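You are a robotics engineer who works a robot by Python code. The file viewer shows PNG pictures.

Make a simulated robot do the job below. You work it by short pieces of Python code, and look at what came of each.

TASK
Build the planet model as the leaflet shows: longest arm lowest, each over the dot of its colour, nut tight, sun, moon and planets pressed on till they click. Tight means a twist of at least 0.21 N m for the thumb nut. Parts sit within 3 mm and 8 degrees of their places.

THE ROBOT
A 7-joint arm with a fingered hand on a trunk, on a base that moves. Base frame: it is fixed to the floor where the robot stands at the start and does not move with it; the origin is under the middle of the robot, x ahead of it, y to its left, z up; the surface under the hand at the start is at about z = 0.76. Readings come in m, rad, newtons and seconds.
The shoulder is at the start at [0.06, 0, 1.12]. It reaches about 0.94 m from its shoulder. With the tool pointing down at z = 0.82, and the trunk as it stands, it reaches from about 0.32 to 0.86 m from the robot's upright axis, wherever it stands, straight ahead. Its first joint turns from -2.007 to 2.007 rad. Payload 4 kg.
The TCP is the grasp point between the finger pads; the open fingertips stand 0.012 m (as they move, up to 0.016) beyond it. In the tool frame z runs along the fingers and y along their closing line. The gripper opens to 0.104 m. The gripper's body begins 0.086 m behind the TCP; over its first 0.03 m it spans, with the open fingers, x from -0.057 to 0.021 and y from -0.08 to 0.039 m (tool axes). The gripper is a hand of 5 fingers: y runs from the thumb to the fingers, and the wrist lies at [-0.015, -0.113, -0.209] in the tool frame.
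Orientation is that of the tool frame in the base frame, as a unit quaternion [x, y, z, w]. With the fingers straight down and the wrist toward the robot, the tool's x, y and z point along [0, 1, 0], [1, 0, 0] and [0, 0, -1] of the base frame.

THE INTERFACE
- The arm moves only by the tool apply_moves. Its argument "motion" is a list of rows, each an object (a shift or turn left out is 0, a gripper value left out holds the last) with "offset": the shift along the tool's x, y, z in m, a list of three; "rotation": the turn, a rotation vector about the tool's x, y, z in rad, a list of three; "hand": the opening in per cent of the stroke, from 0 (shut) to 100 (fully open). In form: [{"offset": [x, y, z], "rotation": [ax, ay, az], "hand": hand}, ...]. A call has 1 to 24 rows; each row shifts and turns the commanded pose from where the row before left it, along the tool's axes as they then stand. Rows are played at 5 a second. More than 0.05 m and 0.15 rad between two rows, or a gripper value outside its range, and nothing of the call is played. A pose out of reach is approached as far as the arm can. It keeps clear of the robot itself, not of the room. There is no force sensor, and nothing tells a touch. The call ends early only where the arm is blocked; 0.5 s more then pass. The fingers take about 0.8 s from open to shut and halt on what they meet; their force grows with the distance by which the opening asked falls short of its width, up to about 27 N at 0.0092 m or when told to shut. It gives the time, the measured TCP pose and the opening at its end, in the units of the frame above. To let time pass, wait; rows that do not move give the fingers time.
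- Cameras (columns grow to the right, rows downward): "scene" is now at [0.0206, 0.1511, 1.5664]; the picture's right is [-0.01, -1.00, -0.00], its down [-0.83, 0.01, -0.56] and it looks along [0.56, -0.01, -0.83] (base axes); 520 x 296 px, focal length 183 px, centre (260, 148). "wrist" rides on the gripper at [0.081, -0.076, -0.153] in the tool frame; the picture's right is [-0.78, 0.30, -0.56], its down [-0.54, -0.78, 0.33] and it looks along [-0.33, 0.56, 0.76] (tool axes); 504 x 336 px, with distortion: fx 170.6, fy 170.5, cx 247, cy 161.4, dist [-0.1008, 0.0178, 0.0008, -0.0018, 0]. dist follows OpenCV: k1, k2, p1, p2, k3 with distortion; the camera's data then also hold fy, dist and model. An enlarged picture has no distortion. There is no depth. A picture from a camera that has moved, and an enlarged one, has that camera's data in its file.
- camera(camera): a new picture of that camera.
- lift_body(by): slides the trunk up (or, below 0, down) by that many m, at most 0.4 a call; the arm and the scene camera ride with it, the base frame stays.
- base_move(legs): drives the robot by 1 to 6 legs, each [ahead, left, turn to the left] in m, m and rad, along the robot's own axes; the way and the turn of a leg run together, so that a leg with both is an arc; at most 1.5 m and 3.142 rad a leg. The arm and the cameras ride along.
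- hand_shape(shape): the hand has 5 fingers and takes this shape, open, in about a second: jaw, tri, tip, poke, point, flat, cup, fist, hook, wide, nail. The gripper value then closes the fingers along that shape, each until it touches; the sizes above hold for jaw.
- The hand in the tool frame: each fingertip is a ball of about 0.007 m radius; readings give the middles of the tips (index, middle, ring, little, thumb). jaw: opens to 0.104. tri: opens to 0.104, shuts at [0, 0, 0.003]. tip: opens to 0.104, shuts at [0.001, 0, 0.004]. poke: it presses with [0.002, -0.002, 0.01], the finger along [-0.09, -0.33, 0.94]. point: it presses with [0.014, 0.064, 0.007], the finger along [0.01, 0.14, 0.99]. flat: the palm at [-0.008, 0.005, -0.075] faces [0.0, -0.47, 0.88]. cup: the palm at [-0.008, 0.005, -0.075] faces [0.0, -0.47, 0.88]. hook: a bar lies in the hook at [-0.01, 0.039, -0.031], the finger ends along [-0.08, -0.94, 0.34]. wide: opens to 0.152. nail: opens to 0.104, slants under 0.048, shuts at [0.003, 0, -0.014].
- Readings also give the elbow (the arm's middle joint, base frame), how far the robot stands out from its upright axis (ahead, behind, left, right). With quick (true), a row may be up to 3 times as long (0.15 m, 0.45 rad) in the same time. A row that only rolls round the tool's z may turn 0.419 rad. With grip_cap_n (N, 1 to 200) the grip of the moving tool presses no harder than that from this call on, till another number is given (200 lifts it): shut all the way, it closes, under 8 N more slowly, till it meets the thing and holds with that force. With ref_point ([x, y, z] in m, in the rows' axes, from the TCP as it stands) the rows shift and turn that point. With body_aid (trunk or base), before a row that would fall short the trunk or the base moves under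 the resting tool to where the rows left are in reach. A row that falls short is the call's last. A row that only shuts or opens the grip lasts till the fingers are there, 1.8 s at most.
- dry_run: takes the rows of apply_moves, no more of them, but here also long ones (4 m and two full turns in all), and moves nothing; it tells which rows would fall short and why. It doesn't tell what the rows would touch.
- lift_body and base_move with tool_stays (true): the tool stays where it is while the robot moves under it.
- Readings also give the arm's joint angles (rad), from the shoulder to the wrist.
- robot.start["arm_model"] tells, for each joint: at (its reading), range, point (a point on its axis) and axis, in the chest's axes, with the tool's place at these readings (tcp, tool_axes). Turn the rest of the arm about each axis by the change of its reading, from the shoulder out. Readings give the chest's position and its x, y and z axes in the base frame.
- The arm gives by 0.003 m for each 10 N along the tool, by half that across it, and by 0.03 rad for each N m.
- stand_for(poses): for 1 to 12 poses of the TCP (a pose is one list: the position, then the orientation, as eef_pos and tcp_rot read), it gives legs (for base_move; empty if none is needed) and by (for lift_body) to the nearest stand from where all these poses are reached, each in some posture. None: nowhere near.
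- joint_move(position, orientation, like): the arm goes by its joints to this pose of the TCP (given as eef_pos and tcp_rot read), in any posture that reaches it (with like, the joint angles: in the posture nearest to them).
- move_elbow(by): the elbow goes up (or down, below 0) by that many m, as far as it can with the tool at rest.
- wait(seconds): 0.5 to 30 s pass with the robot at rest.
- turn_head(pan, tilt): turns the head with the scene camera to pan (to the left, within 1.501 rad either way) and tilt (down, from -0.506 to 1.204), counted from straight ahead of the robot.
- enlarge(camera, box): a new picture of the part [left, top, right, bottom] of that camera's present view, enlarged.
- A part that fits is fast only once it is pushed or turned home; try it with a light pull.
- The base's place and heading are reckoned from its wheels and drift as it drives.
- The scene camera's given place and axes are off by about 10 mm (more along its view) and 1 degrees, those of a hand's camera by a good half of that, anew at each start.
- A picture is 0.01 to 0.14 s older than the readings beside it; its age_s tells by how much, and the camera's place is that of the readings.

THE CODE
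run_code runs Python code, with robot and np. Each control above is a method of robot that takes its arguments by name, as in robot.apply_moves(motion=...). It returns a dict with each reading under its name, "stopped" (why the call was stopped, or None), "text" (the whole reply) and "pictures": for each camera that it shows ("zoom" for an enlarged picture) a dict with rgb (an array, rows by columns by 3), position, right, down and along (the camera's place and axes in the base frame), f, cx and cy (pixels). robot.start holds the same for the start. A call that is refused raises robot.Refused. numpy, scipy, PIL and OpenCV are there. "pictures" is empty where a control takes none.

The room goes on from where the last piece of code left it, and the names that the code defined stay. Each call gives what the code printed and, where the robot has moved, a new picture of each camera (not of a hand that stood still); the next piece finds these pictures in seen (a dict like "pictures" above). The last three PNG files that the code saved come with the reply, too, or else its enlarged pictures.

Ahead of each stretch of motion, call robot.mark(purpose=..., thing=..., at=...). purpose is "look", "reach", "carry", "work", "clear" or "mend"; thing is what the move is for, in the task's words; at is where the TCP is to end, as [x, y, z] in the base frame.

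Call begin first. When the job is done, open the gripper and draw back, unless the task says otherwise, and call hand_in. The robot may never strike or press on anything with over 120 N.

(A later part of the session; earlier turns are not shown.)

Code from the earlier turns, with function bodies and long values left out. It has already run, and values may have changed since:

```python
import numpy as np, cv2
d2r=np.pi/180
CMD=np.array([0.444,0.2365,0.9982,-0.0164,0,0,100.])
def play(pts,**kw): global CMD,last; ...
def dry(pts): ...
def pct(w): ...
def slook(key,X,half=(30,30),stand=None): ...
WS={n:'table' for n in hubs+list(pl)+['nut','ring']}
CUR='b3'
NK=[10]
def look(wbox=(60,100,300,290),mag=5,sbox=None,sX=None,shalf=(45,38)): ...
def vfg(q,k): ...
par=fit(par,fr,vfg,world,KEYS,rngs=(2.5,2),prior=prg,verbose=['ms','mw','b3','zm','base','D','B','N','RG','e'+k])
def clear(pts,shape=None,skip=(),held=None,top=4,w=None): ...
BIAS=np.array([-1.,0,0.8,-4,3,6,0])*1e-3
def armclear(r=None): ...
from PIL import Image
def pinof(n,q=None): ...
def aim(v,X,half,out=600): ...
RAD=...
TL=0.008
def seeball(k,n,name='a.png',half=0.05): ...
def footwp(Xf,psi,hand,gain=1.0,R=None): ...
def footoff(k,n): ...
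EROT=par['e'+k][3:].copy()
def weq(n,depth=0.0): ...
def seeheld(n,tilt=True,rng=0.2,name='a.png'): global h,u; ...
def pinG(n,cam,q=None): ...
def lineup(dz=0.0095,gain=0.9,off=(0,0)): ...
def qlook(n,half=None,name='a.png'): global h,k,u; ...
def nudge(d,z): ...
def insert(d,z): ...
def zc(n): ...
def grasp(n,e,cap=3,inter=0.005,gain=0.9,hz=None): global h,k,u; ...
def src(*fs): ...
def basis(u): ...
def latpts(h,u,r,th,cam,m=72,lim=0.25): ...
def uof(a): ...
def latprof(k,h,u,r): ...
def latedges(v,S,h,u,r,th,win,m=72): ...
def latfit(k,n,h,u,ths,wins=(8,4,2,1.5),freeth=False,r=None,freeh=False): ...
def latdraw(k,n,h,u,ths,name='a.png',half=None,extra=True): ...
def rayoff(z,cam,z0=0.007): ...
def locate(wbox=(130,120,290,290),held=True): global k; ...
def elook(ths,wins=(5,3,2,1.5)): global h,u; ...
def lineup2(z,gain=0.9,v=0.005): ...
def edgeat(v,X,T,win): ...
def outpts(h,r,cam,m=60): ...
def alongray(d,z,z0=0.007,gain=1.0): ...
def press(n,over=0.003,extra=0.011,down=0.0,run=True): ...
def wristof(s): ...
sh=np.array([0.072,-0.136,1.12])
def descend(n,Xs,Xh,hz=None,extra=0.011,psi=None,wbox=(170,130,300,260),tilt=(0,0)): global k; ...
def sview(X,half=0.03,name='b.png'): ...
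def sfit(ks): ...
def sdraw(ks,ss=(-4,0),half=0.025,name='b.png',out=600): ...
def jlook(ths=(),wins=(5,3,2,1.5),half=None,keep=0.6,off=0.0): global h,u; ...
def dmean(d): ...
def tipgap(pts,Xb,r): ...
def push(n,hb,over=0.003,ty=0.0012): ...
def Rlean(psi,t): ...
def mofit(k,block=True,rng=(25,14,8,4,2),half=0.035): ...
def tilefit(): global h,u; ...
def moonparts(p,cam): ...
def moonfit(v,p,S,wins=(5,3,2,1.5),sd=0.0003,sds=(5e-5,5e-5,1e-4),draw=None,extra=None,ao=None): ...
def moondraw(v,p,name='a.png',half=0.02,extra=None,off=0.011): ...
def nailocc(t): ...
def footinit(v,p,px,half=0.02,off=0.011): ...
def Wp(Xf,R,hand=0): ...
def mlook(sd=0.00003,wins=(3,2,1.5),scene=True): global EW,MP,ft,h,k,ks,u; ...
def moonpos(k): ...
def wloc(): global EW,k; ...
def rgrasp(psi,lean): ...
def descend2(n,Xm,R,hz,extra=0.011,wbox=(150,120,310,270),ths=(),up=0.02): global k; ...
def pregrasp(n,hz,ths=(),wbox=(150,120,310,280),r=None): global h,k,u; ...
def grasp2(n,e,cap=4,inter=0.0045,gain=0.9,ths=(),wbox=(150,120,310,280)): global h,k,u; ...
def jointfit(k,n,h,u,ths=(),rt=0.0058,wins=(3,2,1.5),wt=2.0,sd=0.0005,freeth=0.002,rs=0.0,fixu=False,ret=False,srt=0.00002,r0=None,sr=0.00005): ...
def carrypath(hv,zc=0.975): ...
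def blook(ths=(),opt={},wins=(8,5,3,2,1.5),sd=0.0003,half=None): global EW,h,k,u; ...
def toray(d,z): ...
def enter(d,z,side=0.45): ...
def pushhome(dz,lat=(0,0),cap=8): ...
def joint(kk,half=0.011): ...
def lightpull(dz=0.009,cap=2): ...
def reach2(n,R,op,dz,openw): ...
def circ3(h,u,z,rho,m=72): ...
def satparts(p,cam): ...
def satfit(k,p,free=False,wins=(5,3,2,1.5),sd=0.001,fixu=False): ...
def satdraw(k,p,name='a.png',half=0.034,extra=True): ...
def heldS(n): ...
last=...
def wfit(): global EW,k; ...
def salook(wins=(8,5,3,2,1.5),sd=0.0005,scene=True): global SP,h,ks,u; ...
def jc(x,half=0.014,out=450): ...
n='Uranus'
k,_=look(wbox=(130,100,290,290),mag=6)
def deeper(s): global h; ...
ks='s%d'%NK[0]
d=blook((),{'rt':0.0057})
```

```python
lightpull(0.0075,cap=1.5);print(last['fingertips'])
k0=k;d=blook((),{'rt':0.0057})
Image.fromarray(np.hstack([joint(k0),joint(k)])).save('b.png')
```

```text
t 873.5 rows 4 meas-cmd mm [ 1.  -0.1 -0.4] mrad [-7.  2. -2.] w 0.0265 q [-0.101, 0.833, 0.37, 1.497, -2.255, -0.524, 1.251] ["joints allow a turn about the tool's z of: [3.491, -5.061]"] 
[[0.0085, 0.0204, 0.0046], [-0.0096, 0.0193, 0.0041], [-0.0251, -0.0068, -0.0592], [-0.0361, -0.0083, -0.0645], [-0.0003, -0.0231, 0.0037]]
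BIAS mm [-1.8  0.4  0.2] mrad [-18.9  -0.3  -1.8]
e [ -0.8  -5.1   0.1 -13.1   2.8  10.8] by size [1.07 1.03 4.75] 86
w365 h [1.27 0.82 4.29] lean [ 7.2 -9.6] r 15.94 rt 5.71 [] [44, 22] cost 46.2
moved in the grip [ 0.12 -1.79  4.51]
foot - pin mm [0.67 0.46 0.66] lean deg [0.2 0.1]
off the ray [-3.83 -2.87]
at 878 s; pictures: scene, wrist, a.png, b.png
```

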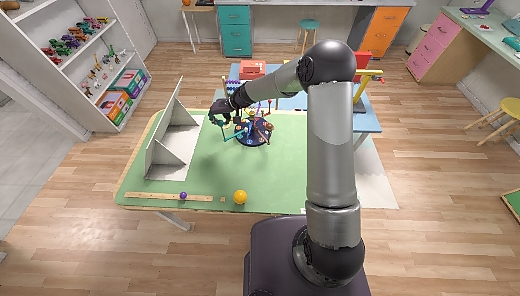

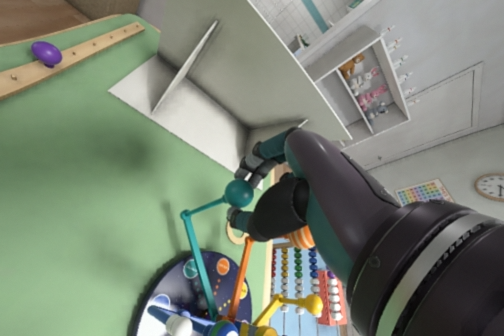

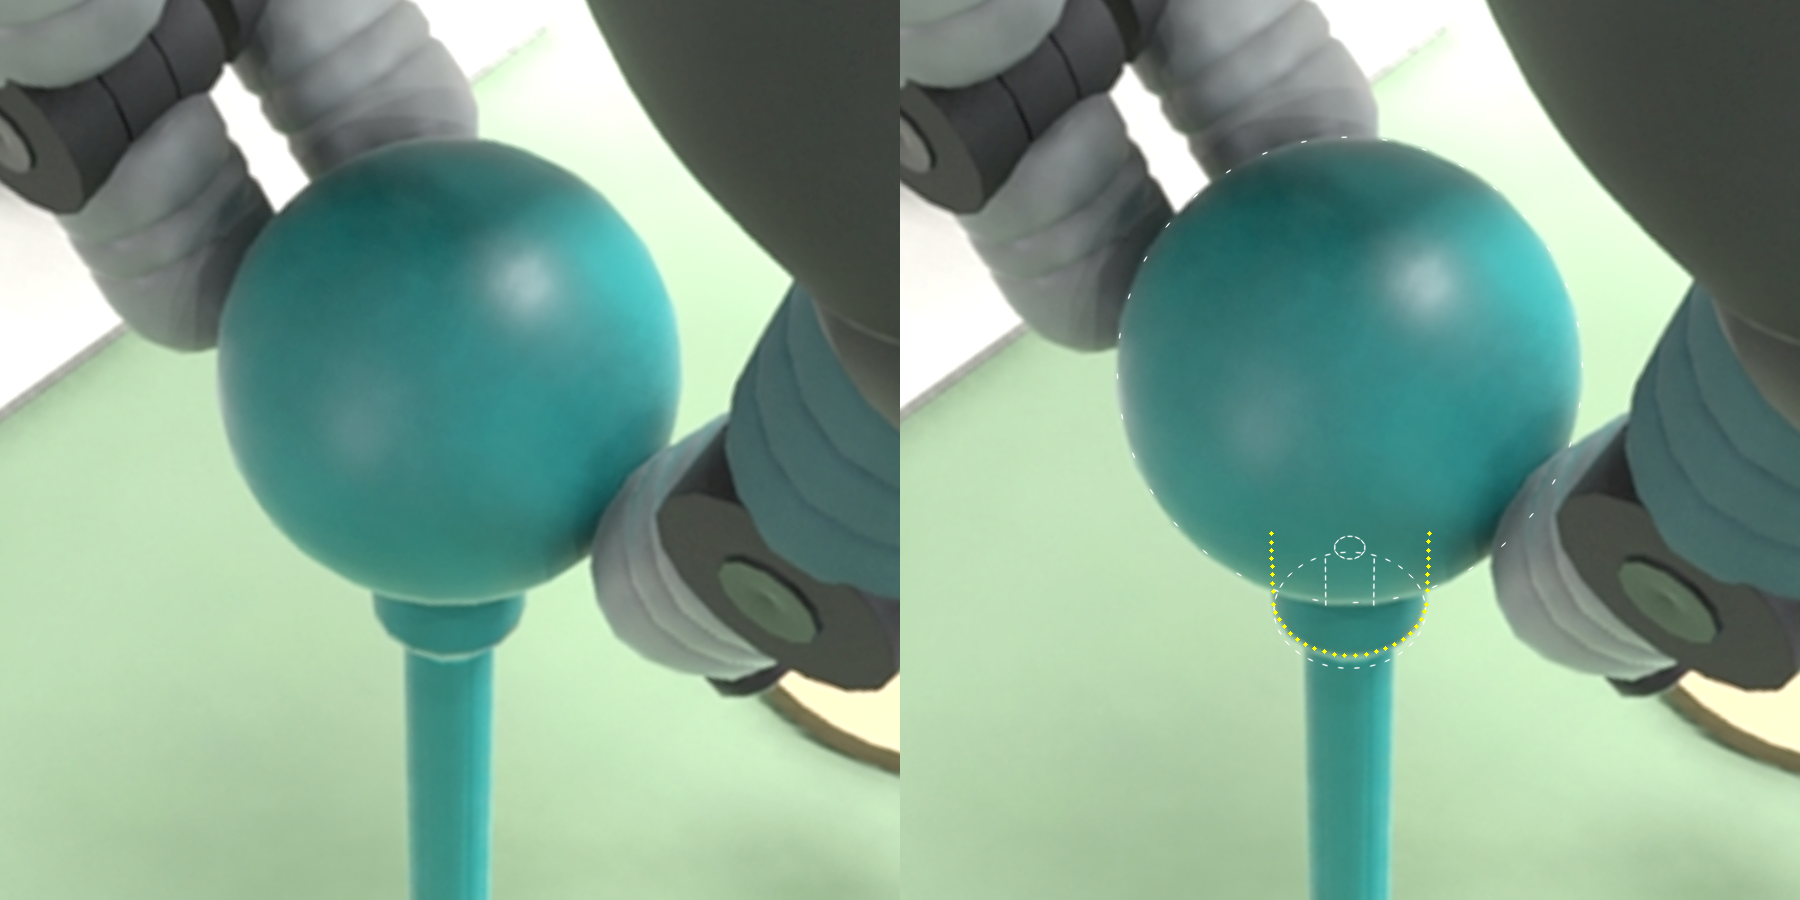

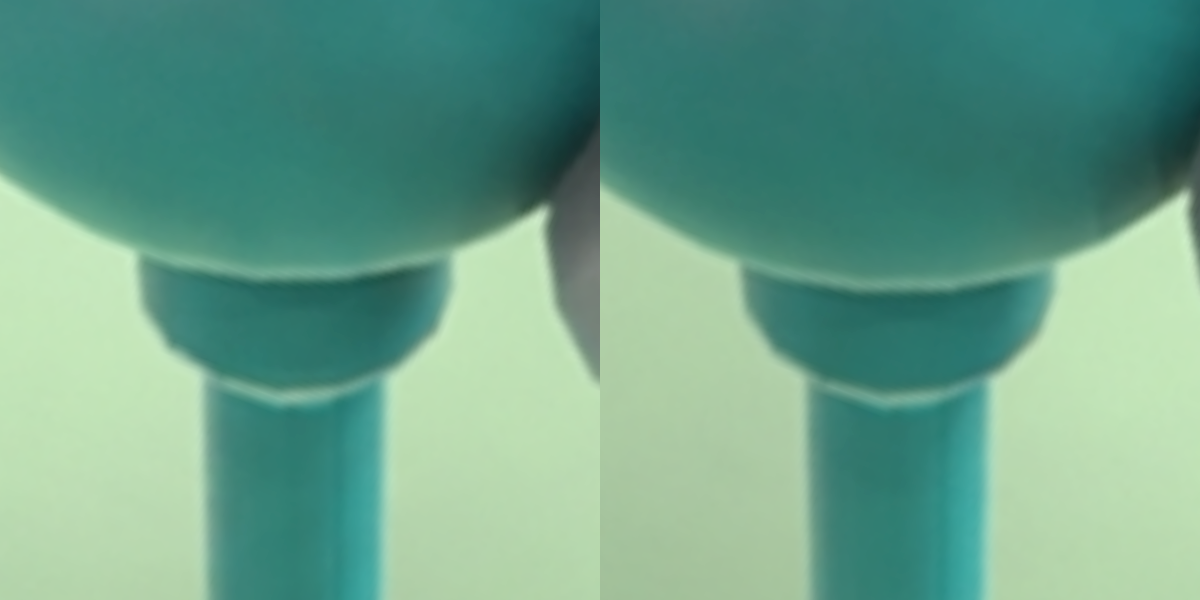

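```python
WS[n]='on';par[n]=np.r_[pinof(n)+[0,0,RAD[n]+TL],RAD[n]]
n='Neptune';ps=30*d2r;R=rgrasp(ps,12*d2r)
for p_ in (-15,0,15,30): print(p_,round(np.linalg.norm(pinof(n)+[0,0,0.026]+rgrasp(p_*d2r,12*d2r)@[-0.015,-0.113,-0.209]-sh),3))
pts=reach2(n,R,pct(0.06),0.042,weq('Uranus')[0]+0.014)
print(np.round(pts[:,:4],3).tolist(),np.round(pts[:,6]))
clear(pts[2:],top=6);dry(pts);print(np.round(par['ring'],4))
```

```text
-15 0.681
0 0.663
15 0.657
30 0.662
[[0.593, 0.179, 0.946, 1.416], [0.593, 0.179, 0.946, 1.416], [0.586, 0.177, 0.967, 1.416], [0.559, 0.181, 0.993, 1.399], [0.527, 0.189, 1.0, 1.3], [0.495, 0.196, 1.0, 1.166], [0.465, 0.203, 0.999, 1.032], [0.434, 0.21, 0.992, 0.896], [0.403, 0.218, 0.978, 0.76], [0.372, 0.225, 0.964, 0.626], [0.347, 0.243, 0.947, 0.541], [0.332, 0.276, 0.923, 0.529], [0.318, 0.311, 0.898, 0.529], [0.31, 0.33, 0.866, 0.529], [0.31, 0.331, 0.849, 0.529], [0.309, 0.332, 0.842, 0.529]] [23. 43. 43. 44. 45. 47. 50. 52. 54. 56. 57. 58. 58. 58. 58. 58.]
clear (13 rows): thumb-Uranus 13mm@0.0; index-Uranus 16mm@0.0; thumb-Neptune 30mm@13.0; index-Neptune 35mm@13.0; thumb-teal 38mm@0.0; index-teal 43mm@0.0
dry: every row is in reach
fingertips at the last pose, as now bent (base frame): [[0.326, 0.351, 0.839], [0.334, 0.335, 0.842], [0.307, 0.312, 0.903], [0.31, 0.302, 0.909], [0.294, 0.322, 0.836]]
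[0.7363 0.197  0.7666 0.     0.     0.    ]
at 879 s; pictures: scene, wrist
```

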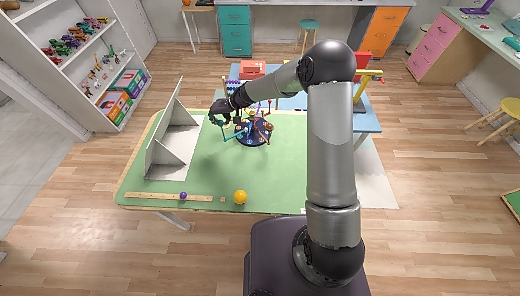

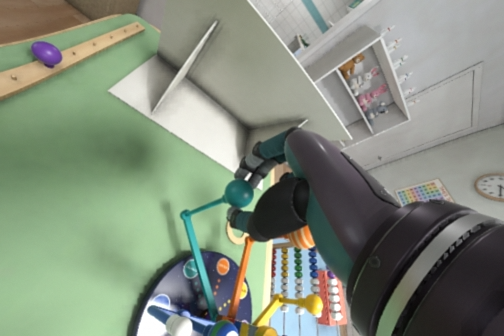

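```python
robot.mark(purpose='clear',thing='Uranus',at=[float(x) for x in pts[2,:3]])
play(pts[:2],grip_cap_n=1.5)
robot.mark(purpose='reach',thing='Neptune',at=[float(x) for x in par[n][:3]])
play(pts[1:],grip_cap_n=8)
k,_=look(wbox=(130,100,290,290),mag=6);Xs,Xh=seeball(k,n,half=0.05);armclear()
```

```text
t 880.4 rows 1 meas-cmd mm [ 1.5 -0.4 -0.8] mrad [-7.  2. -2.] w 0.0443 q [-0.103, 0.831, 0.368, 1.496, -2.255, -0.525, 1.255] ["joints allow a turn about the tool's z of: [3.491, -5.061]"] 
t 883.8 rows 14 meas-cmd mm [ 3.  -0.2  1.7] mrad [-7. -0.  2.] w 0.0597 q [-0.939, 0.942, 0.494, 1.812, -1.855, 0.942, 2.175] ["joints allow a turn about the tool's z of: [2.618, -4.712]"] 
Neptune 106 by size [0.3181 0.3342 0.7944] by height [0.316  0.3347 0.7971] in tool [ 5.7  2.7 48.4] [ 6.7  1.6 45.3]
arm clear leaflet 191 mm swivel right 23 deg
at 884 s; pictures: scene, wrist, a.png
```

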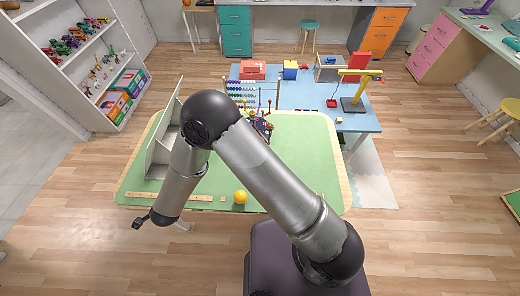

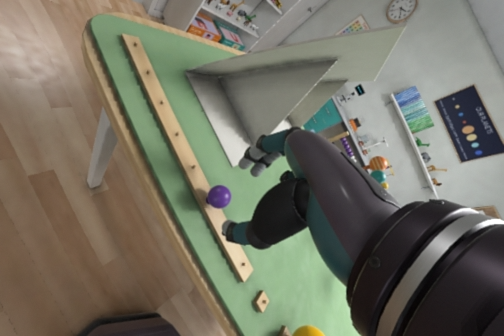

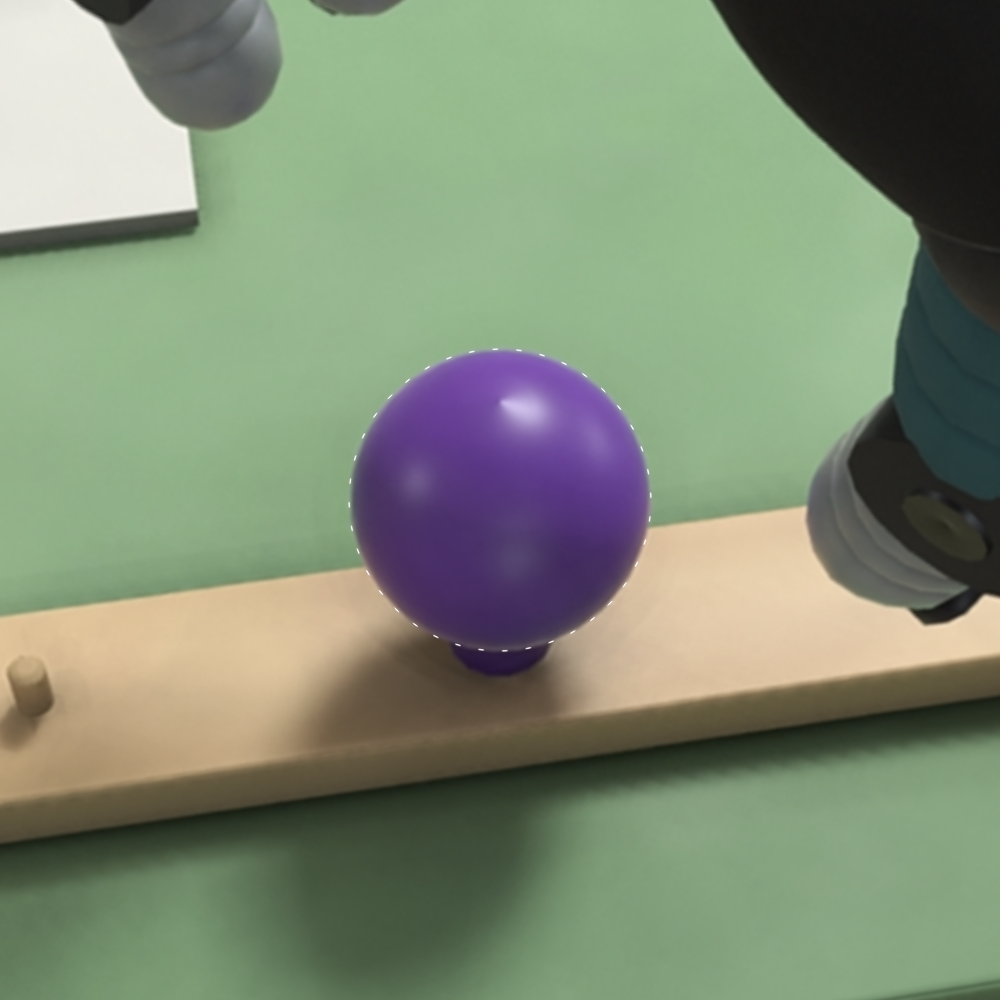

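```python
RAD[n]=0.01497;Xs,Xh=seeball(k,n,half=0.05)
pts=descend2(n,(Xs+Xh)/2,rgrasp(ps,12*d2r),0.004)
play(pts);ths=();e=pregrasp(n,0.004,ths)
```

```text
Neptune 106 by size [0.3173 0.3344 0.7954] by height [0.316  0.3347 0.7971] in tool [ 6.   2.3 47.3] [ 6.7  1.6 45.3]
BIAS mm [-0.5 -0.7  0.4] mrad [-3.8  0.3 -0.2]
clear (4 rows): index-leaflet 94mm@0.0; palm-leaflet 101mm@0.0; curl-leaflet 110mm@0.0; wrist-leaflet 150mm@0.0
gap to the planet [33, 26, 15, 7, 4]
t 885.2 rows 4 meas-cmd mm [1.5 1.4 1.1] mrad [-11.  -3.   3.] w 0.0383 q [-0.963, 1.052, 0.456, 1.758, -1.927, 0.944, 2.246] ["joints allow a turn about the tool's z of: [1.745, -4.712]"] 
Neptune 85 by size [0.3161 0.3345 0.7984] by height [0.3174 0.3341 0.7971] in tool [-0.2  2.9  4.2] [-0.9  3.7  5.8]
w367 h [-0.52  3.25  4.82] lean [ 8.8 -8.2] r 15.03 rt 5.78 [] [50, 24] cost 44.8
upright would be [ 8.8 -8.1]
off by [-0.8  1.4  0.8] [[0.0089, 0.0278, 0.004], [-0.0093, 0.0256, 0.0045], [0.0002, -0.027, 0.0034]]
at 885 s; pictures: scene, wrist, a.png, b.png
```

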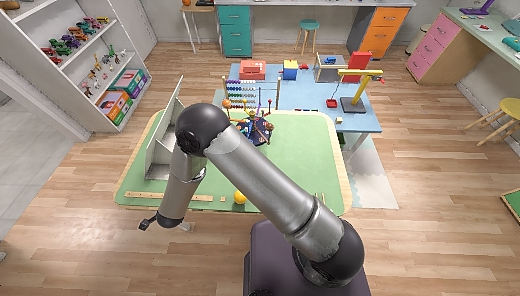

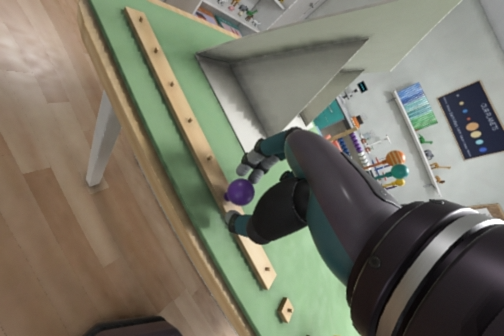

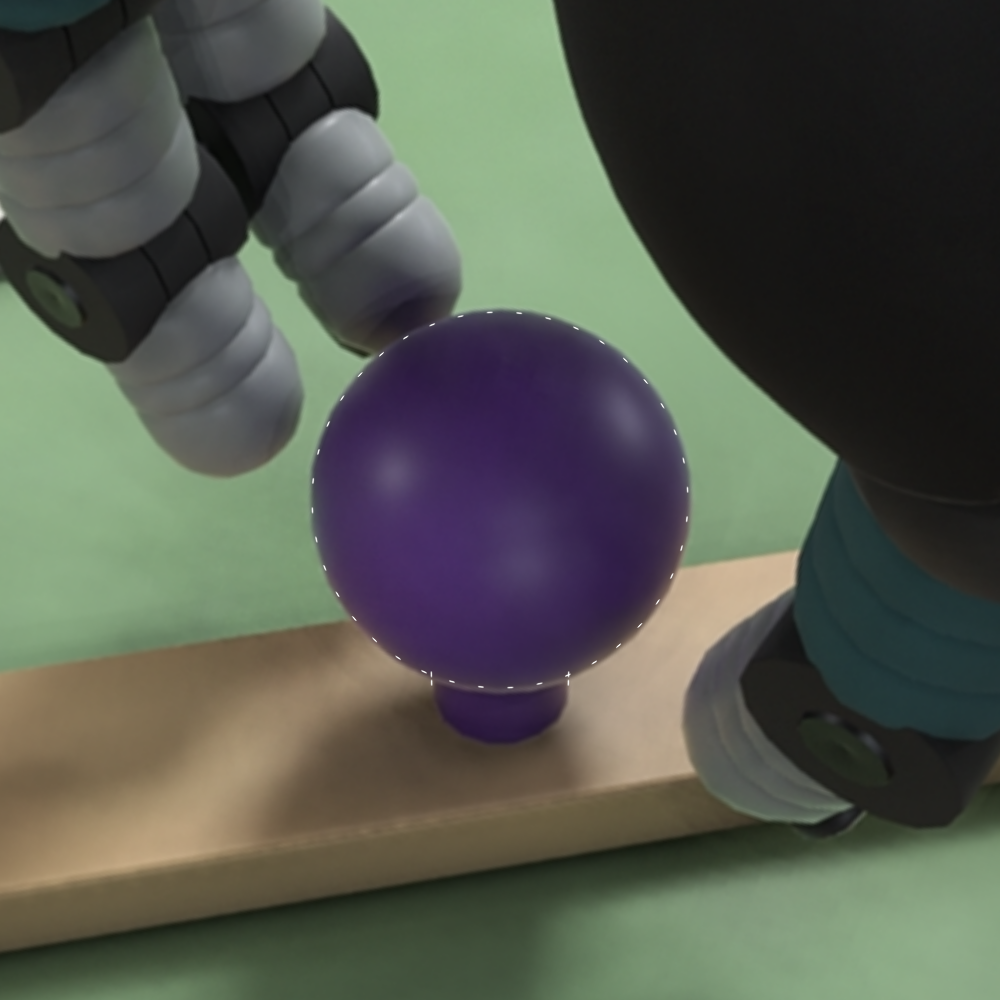

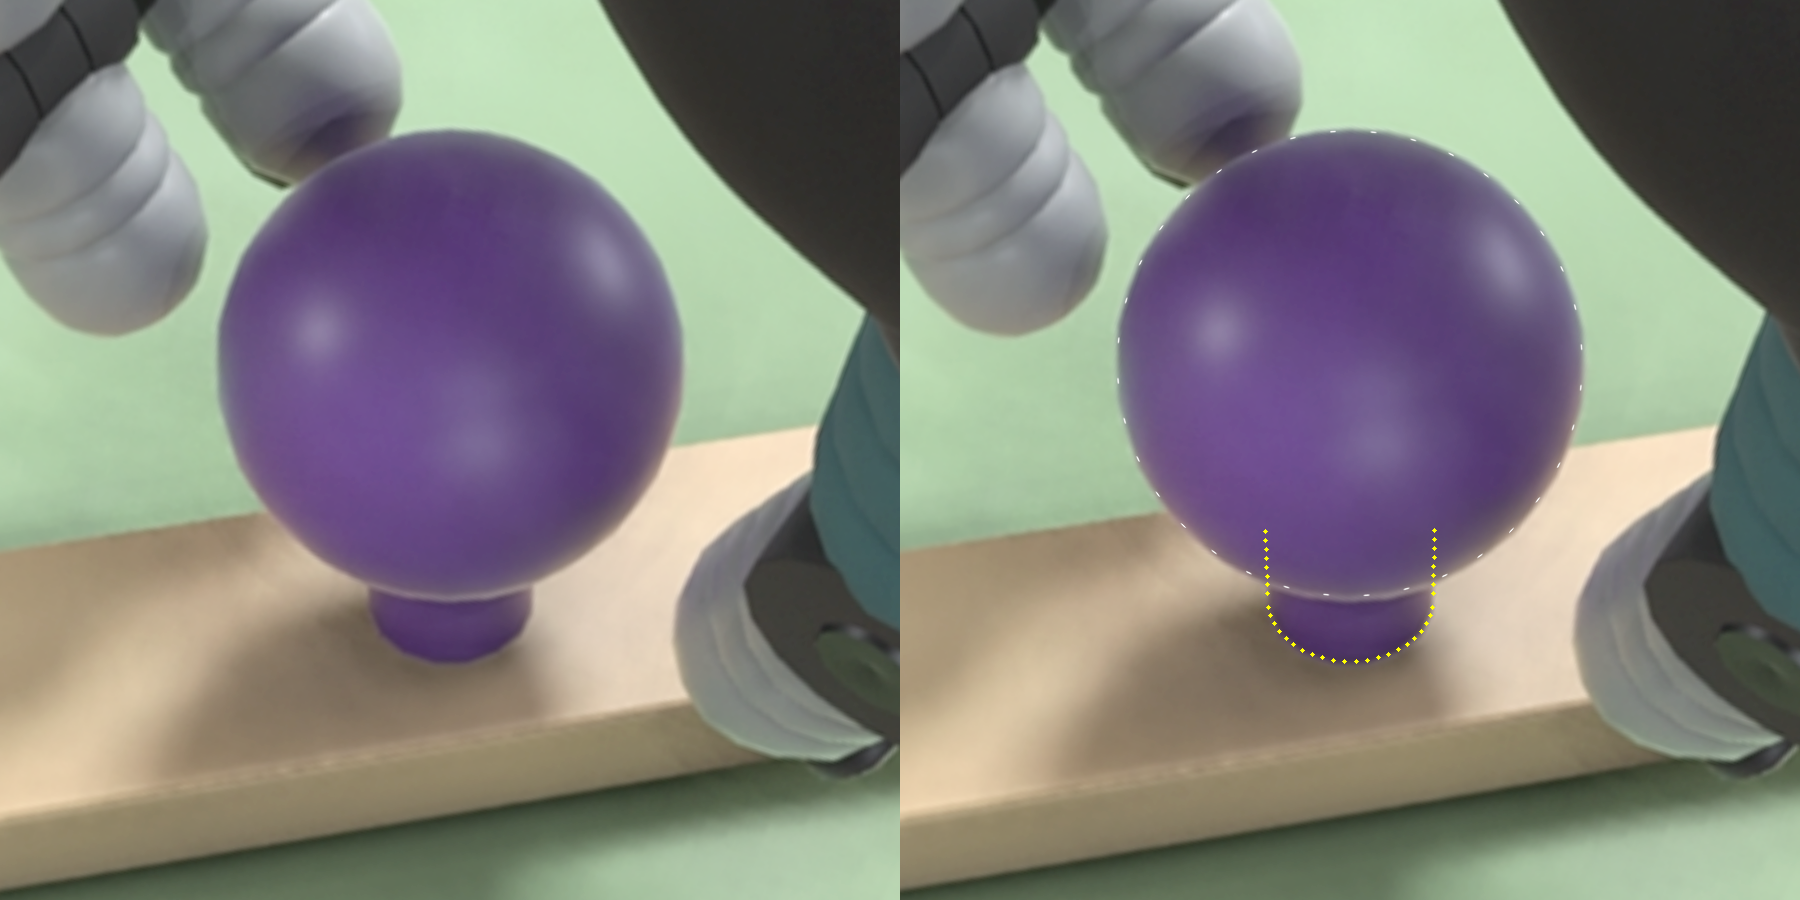

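```python
e[2]=0.0002;grasp2(n,e,inter=0.007,ths=())
```

```text
t 886.8 rows 4 meas-cmd mm [ 3.1 -0.2  2.6] mrad [-9. -3.  3.] w 0.0257 q [-0.96, 1.052, 0.454, 1.756, -1.929, 0.941, 2.244] ["joints allow a turn about the tool's z of: [2.443, -4.712]"] 
[[0.008, 0.0213, 0.0039], [-0.0096, 0.0198, 0.0036], [-0.0012, -0.019, 0.0029]]
by size [0.2  2.66 3.9 ] 86
tip gaps [-1.8 -2.4 -0.1]
w368 h [0.08 2.79 4.11] lean [  9.7 -12.5] r 14.99 rt 5.69 [] [42, 28] cost 42.2
at 889 s; pictures: scene, wrist, a.png
```

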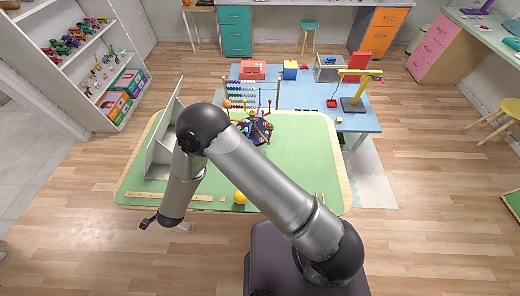

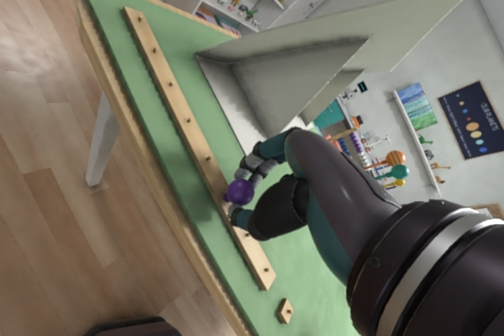

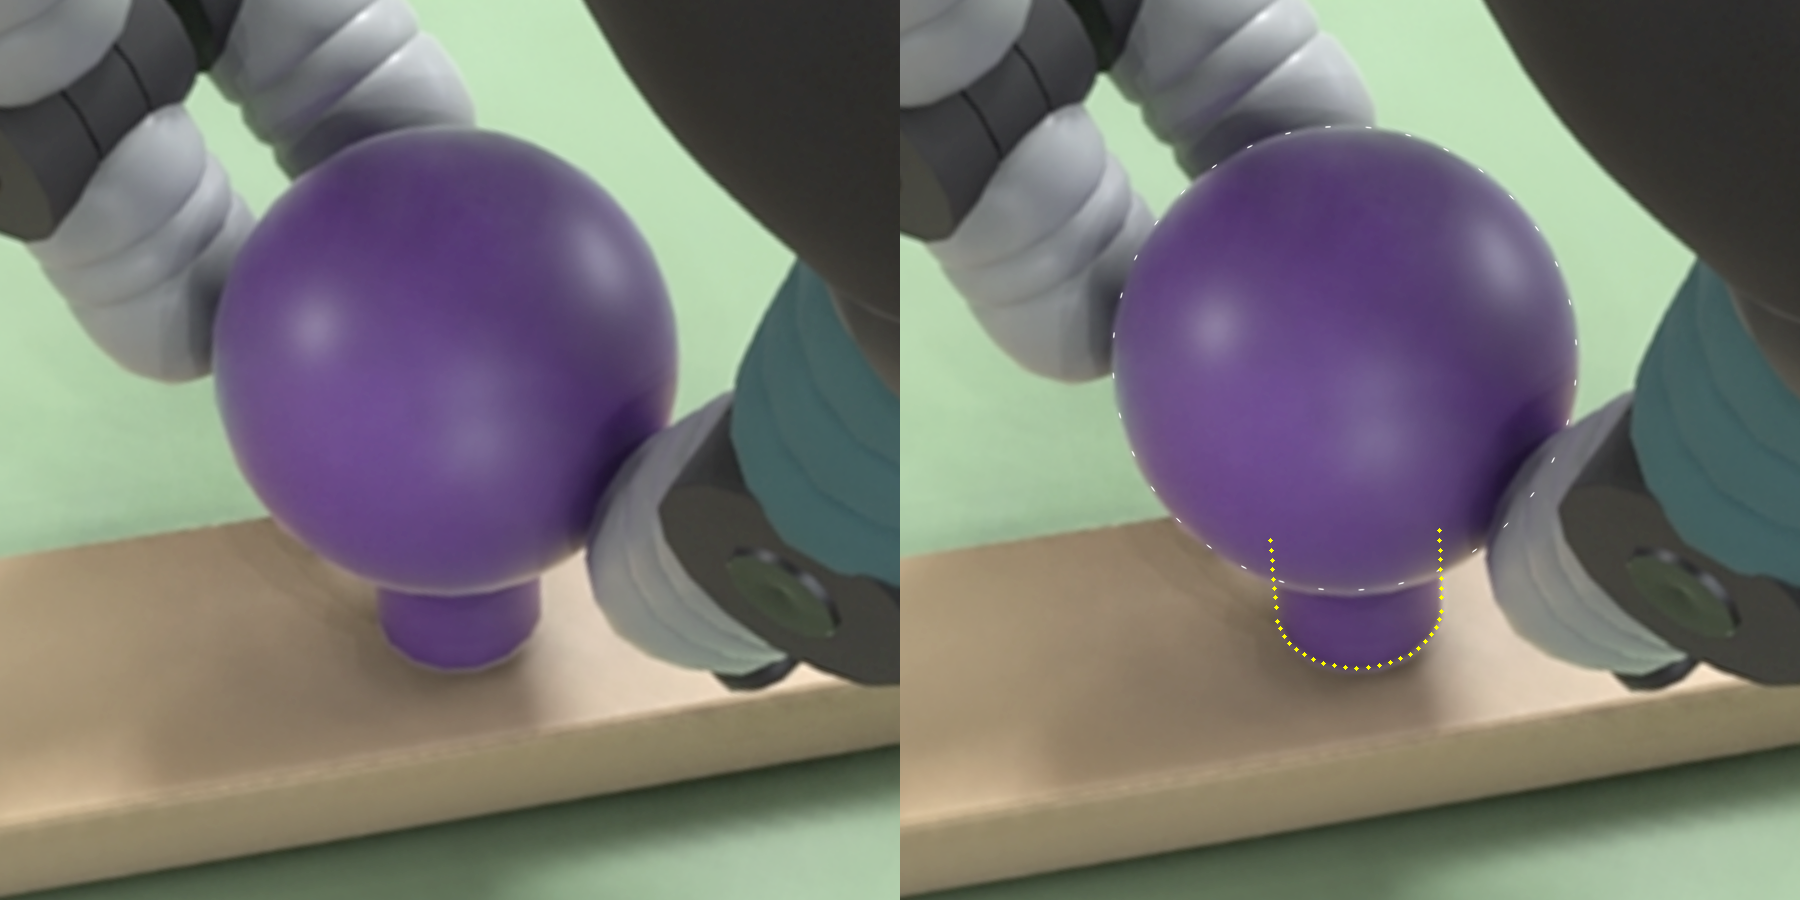

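```python
WS[n]='hand';BIAS[:]=[-0.002,0.0,0,-0.018,0,0.002,0]
ps=30*d2r
hv=footwp(pinof(n)+[-0.004,0.001,0.017],ps,CMD[6]);pts=carrypath(hv,zc=1.025)
clear(pts,held=heldS(n),top=6);dry(pts)
print(np.round(pts[:,:4],3).tolist())
```

```text
clear (23 rows): HELD-purple 8mm@23.0; thumb-purple 28mm@23.0; index-purple 30mm@23.0; HELD-Venus 53mm@17.3; HELD-Uranus 54mm@13.0; index-Uranus 57mm@13.0
dry: every row is in reach
fingertips at the last pose, as now bent (base frame): [[0.868, 0.012, 0.958], [0.875, -0.004, 0.962], [0.845, -0.028, 1.022], [0.848, -0.038, 1.028], [0.839, -0.017, 0.952]]
[[0.315, 0.333, 0.8, 0.524], [0.315, 0.333, 0.803, 0.524], [0.315, 0.333, 0.808, 0.524], [0.315, 0.333, 0.815, 0.524], [0.315, 0.333, 0.839, 0.524], [0.317, 0.329, 0.879, 0.524], [0.325, 0.305, 0.909, 0.526], [0.338, 0.268, 0.93, 0.529], [0.357, 0.233, 0.949, 0.532], [0.391, 0.211, 0.963, 0.534], [0.431, 0.193, 0.975, 0.536], [0.47, 0.174, 0.987, 0.537], [0.511, 0.156, 1.0, 0.539], [0.55, 0.138, 1.012, 0.54], [0.591, 0.119, 1.022, 0.541], [0.631, 0.1, 1.025, 0.542], [0.673, 0.081, 1.025, 0.542], [0.714, 0.062, 1.025, 0.542], [0.755, 0.043, 1.025, 0.542], [0.796, 0.024, 1.025, 0.542], [0.831, 0.008, 1.014, 0.542], [0.848, -0.0, 0.982, 0.542], [0.852, -0.002, 0.967, 0.542], [0.854, -0.003, 0.96, 0.542]]
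at 889 s; pictures: scene, wrist
```

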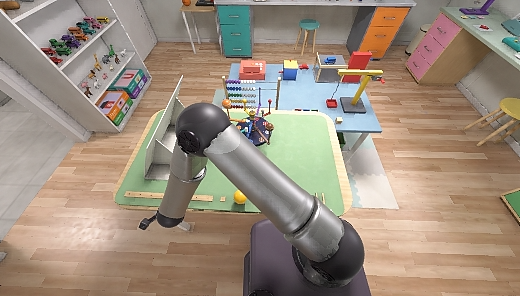

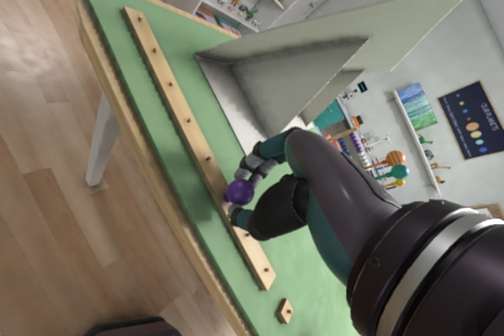

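```python
kA,_=look(wbox=(320,100,420,200),mag=6)
NK[0]+=1;ks='s%d'%NK[0];slook(ks,np.array([0.95,0.05,0.85]),(45,35),CUR)
X0=np.array([1.05,0.1,0.8])
cA=aim(vfg(par,kA),X0,0.25,900);cB=aim(vfg(par,ks),X0,0.25,900)
Image.fromarray(np.hstack([cA['rgb'],cB['rgb']])).save('a.png');print(cA.keys())
```

```text
dict_keys(['rgb', 'position', 'right', 'down', 'along', 'f', 'cx', 'cy'])
at 889 s; pictures: a.png
```

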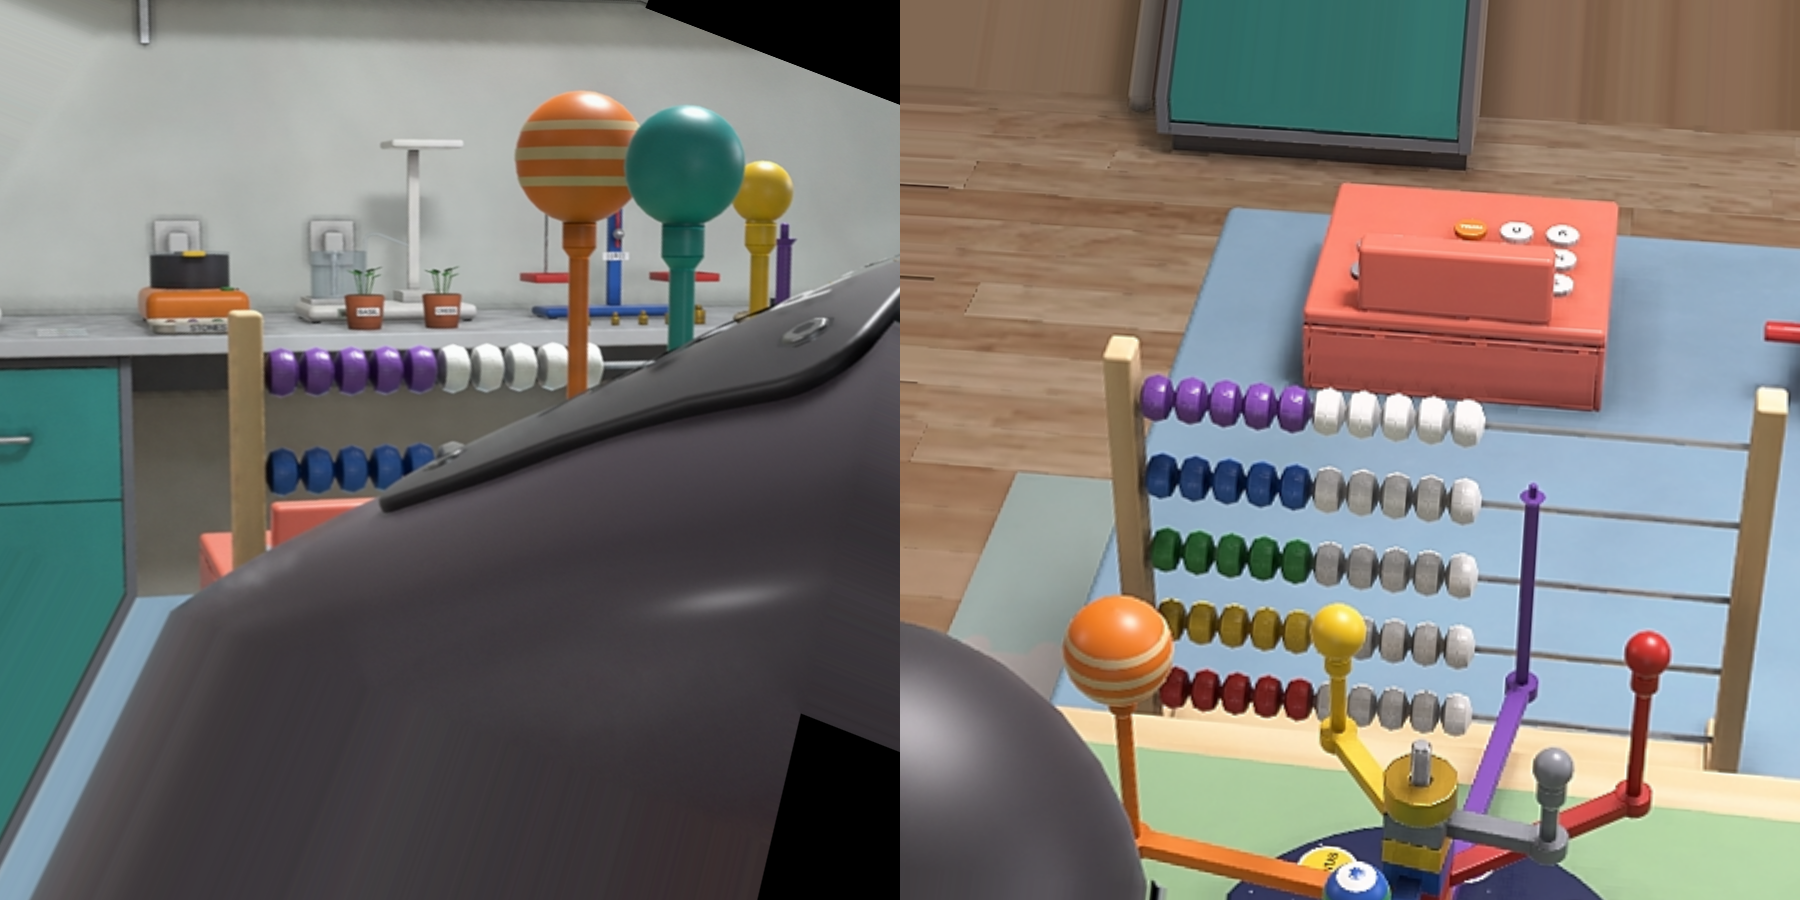

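```python
def rayc(c,p): 
    a=np.array(c['along'])+np.array(c['right'])*(p[0]-c['cx'])/c['f']+np.array(c['down'])*(p[1]-c['cy'])/c['f'];return a/np.linalg.norm(a)
def tri2(cs,ps_):
    A=np.zeros((3,3));b=np.zeros(3)
    for c,p in zip(cs,ps_): a=rayc(c,p);M=np.eye(3)-np.outer(a,a);A+=M;b+=M@np.array(c['position'])
    return np.linalg.solve(A,b)
T=tri2([cA,cB],[(246,313),(222,347)]);a=rayc(cB,(872,401));print(T,cB['position']+a*(T[2]-cB['position'][2])/a[2])
```

```text
[1.0228 0.2184 0.88  ] [ 1.0019 -0.1207  0.88  ]
at 889 s; pictures: none, as the robot has not moved
```

```python
robot.mark(purpose='carry',thing='Neptune',at=[float(x) for x in hv[:3]-[0,0,0.017]])
play(pts);print(last['fingertips']);armclear()
WB=(110,120,330,336);EW=np.r_[0,0,0,EROT]
d=blook((),{'rt':0.0057})
```

```text
t 894.7 rows 23 meas-cmd mm [ 1.3 -4.  -0.2] mrad [-8. -8.  3.] w 0.0264 q [0.213, 1.262, 0.899, 0.852, -1.004, 0.45, -0.073] ["joints allow a turn about the tool's z of: [1.571, -0.524]"] 
[[0.0092, 0.0199, 0.0042], [-0.0094, 0.0197, 0.0031], [-0.0256, -0.006, -0.062], [-0.0359, -0.0069, -0.0666], [-0.0005, -0.0195, 0.0032]]
arm clear Mars 153 mm swivel right 48 deg
BIAS mm [-3.2 -4.5  0.8] mrad [-16.5 -11.   -1. ]
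e [-1.7 -1.  -3.1 -5.8  5.3  3.7] by size [0.97 2.57 3.1 ] 96
w371 h [0.57 2.97 3.91] lean [  9.5 -12.6] r 15.04 rt 5.71 [] [44, 28] cost 41.5
moved in the grip [ 0.49  0.19 -0.2 ]
foot - pin mm [-5.29 -3.32 17.98] lean deg [ 0.1 -0.8]
off the ray [ 4.94 -5.47]
at 895 s; pictures: scene, wrist, a.png
```

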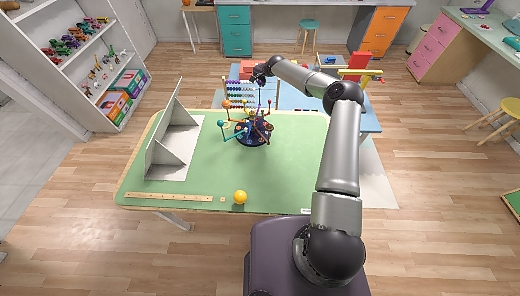

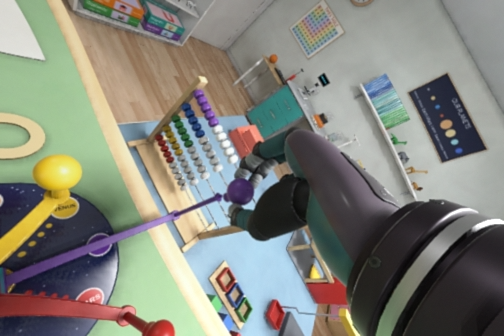

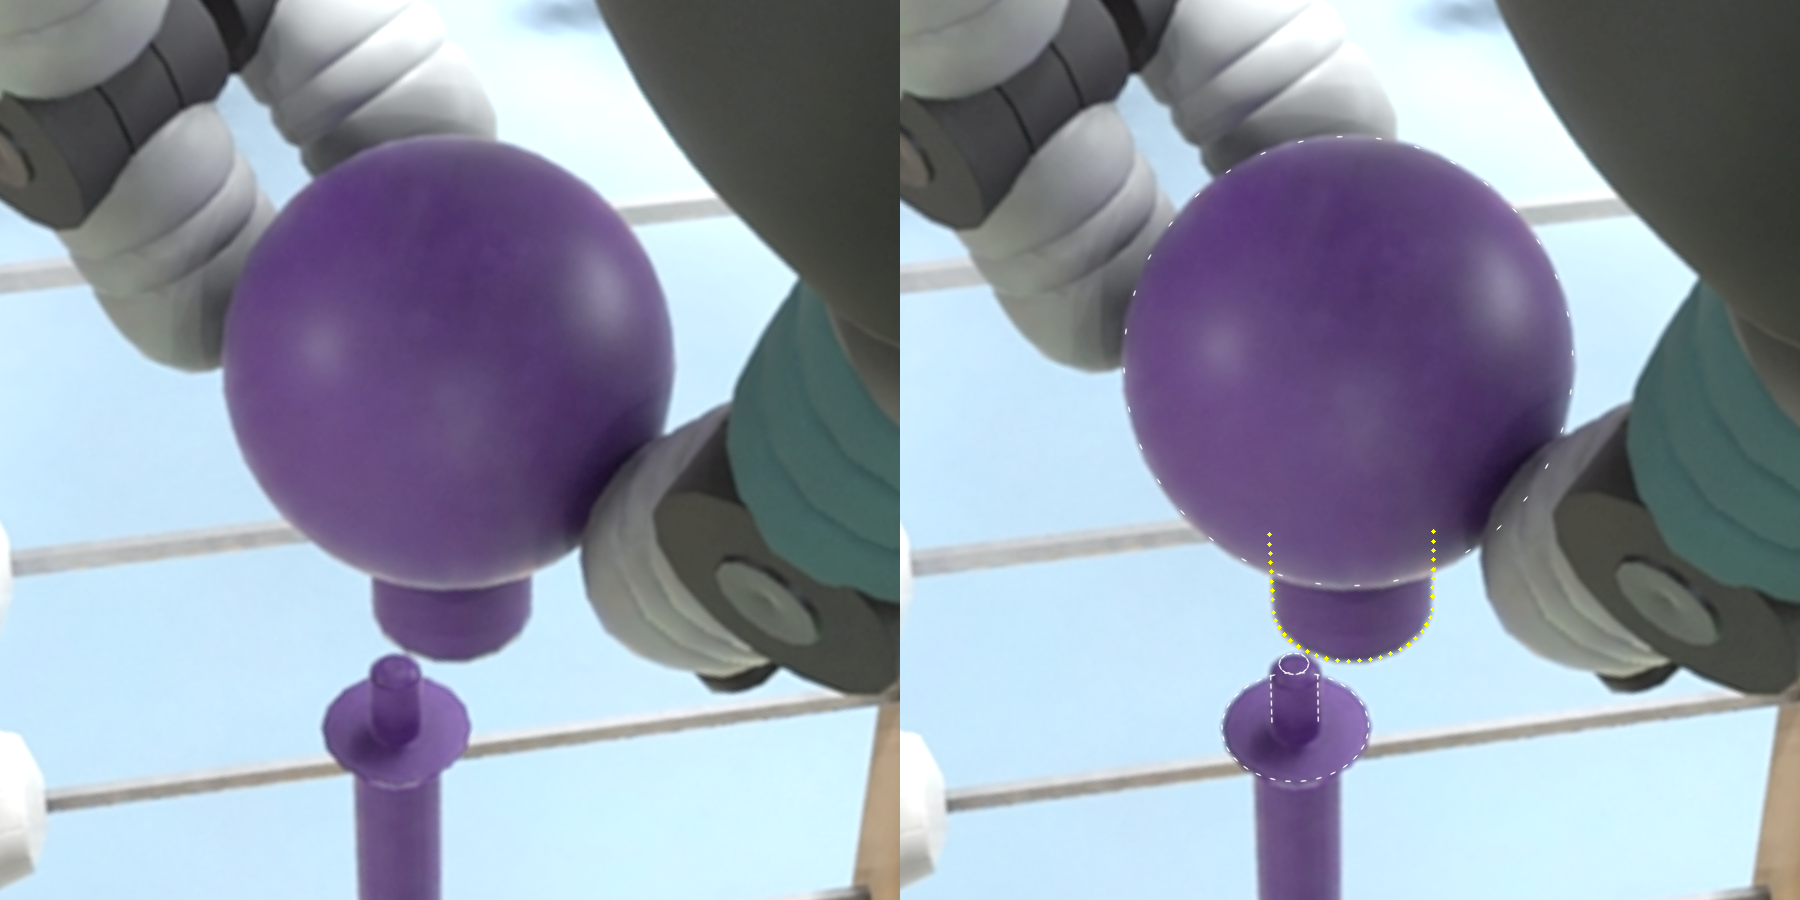

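```python
WB=(0,130,300,336)
d=blook((),{'rt':0.0057})
v=vfg(par,k);c=aim(v,par['base'][:3]+[0.09,-0.02,0.04],0.13,1200)
import inspect;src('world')
```

```text
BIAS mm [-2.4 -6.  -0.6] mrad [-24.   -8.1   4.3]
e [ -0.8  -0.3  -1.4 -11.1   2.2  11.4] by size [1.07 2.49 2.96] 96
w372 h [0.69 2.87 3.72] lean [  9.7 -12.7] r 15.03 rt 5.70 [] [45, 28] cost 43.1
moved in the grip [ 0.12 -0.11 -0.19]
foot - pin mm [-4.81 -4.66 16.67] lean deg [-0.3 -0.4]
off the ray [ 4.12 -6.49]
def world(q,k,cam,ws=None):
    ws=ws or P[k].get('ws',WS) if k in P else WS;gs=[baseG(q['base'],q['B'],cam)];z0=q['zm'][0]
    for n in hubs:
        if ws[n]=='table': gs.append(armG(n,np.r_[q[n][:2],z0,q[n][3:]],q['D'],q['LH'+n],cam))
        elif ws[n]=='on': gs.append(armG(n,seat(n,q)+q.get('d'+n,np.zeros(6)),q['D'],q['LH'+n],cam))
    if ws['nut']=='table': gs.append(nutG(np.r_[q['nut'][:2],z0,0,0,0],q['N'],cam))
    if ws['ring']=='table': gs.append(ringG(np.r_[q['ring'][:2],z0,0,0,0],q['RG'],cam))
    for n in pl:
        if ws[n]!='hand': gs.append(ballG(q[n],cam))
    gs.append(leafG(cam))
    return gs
at 895 s; pictures: a.png
```

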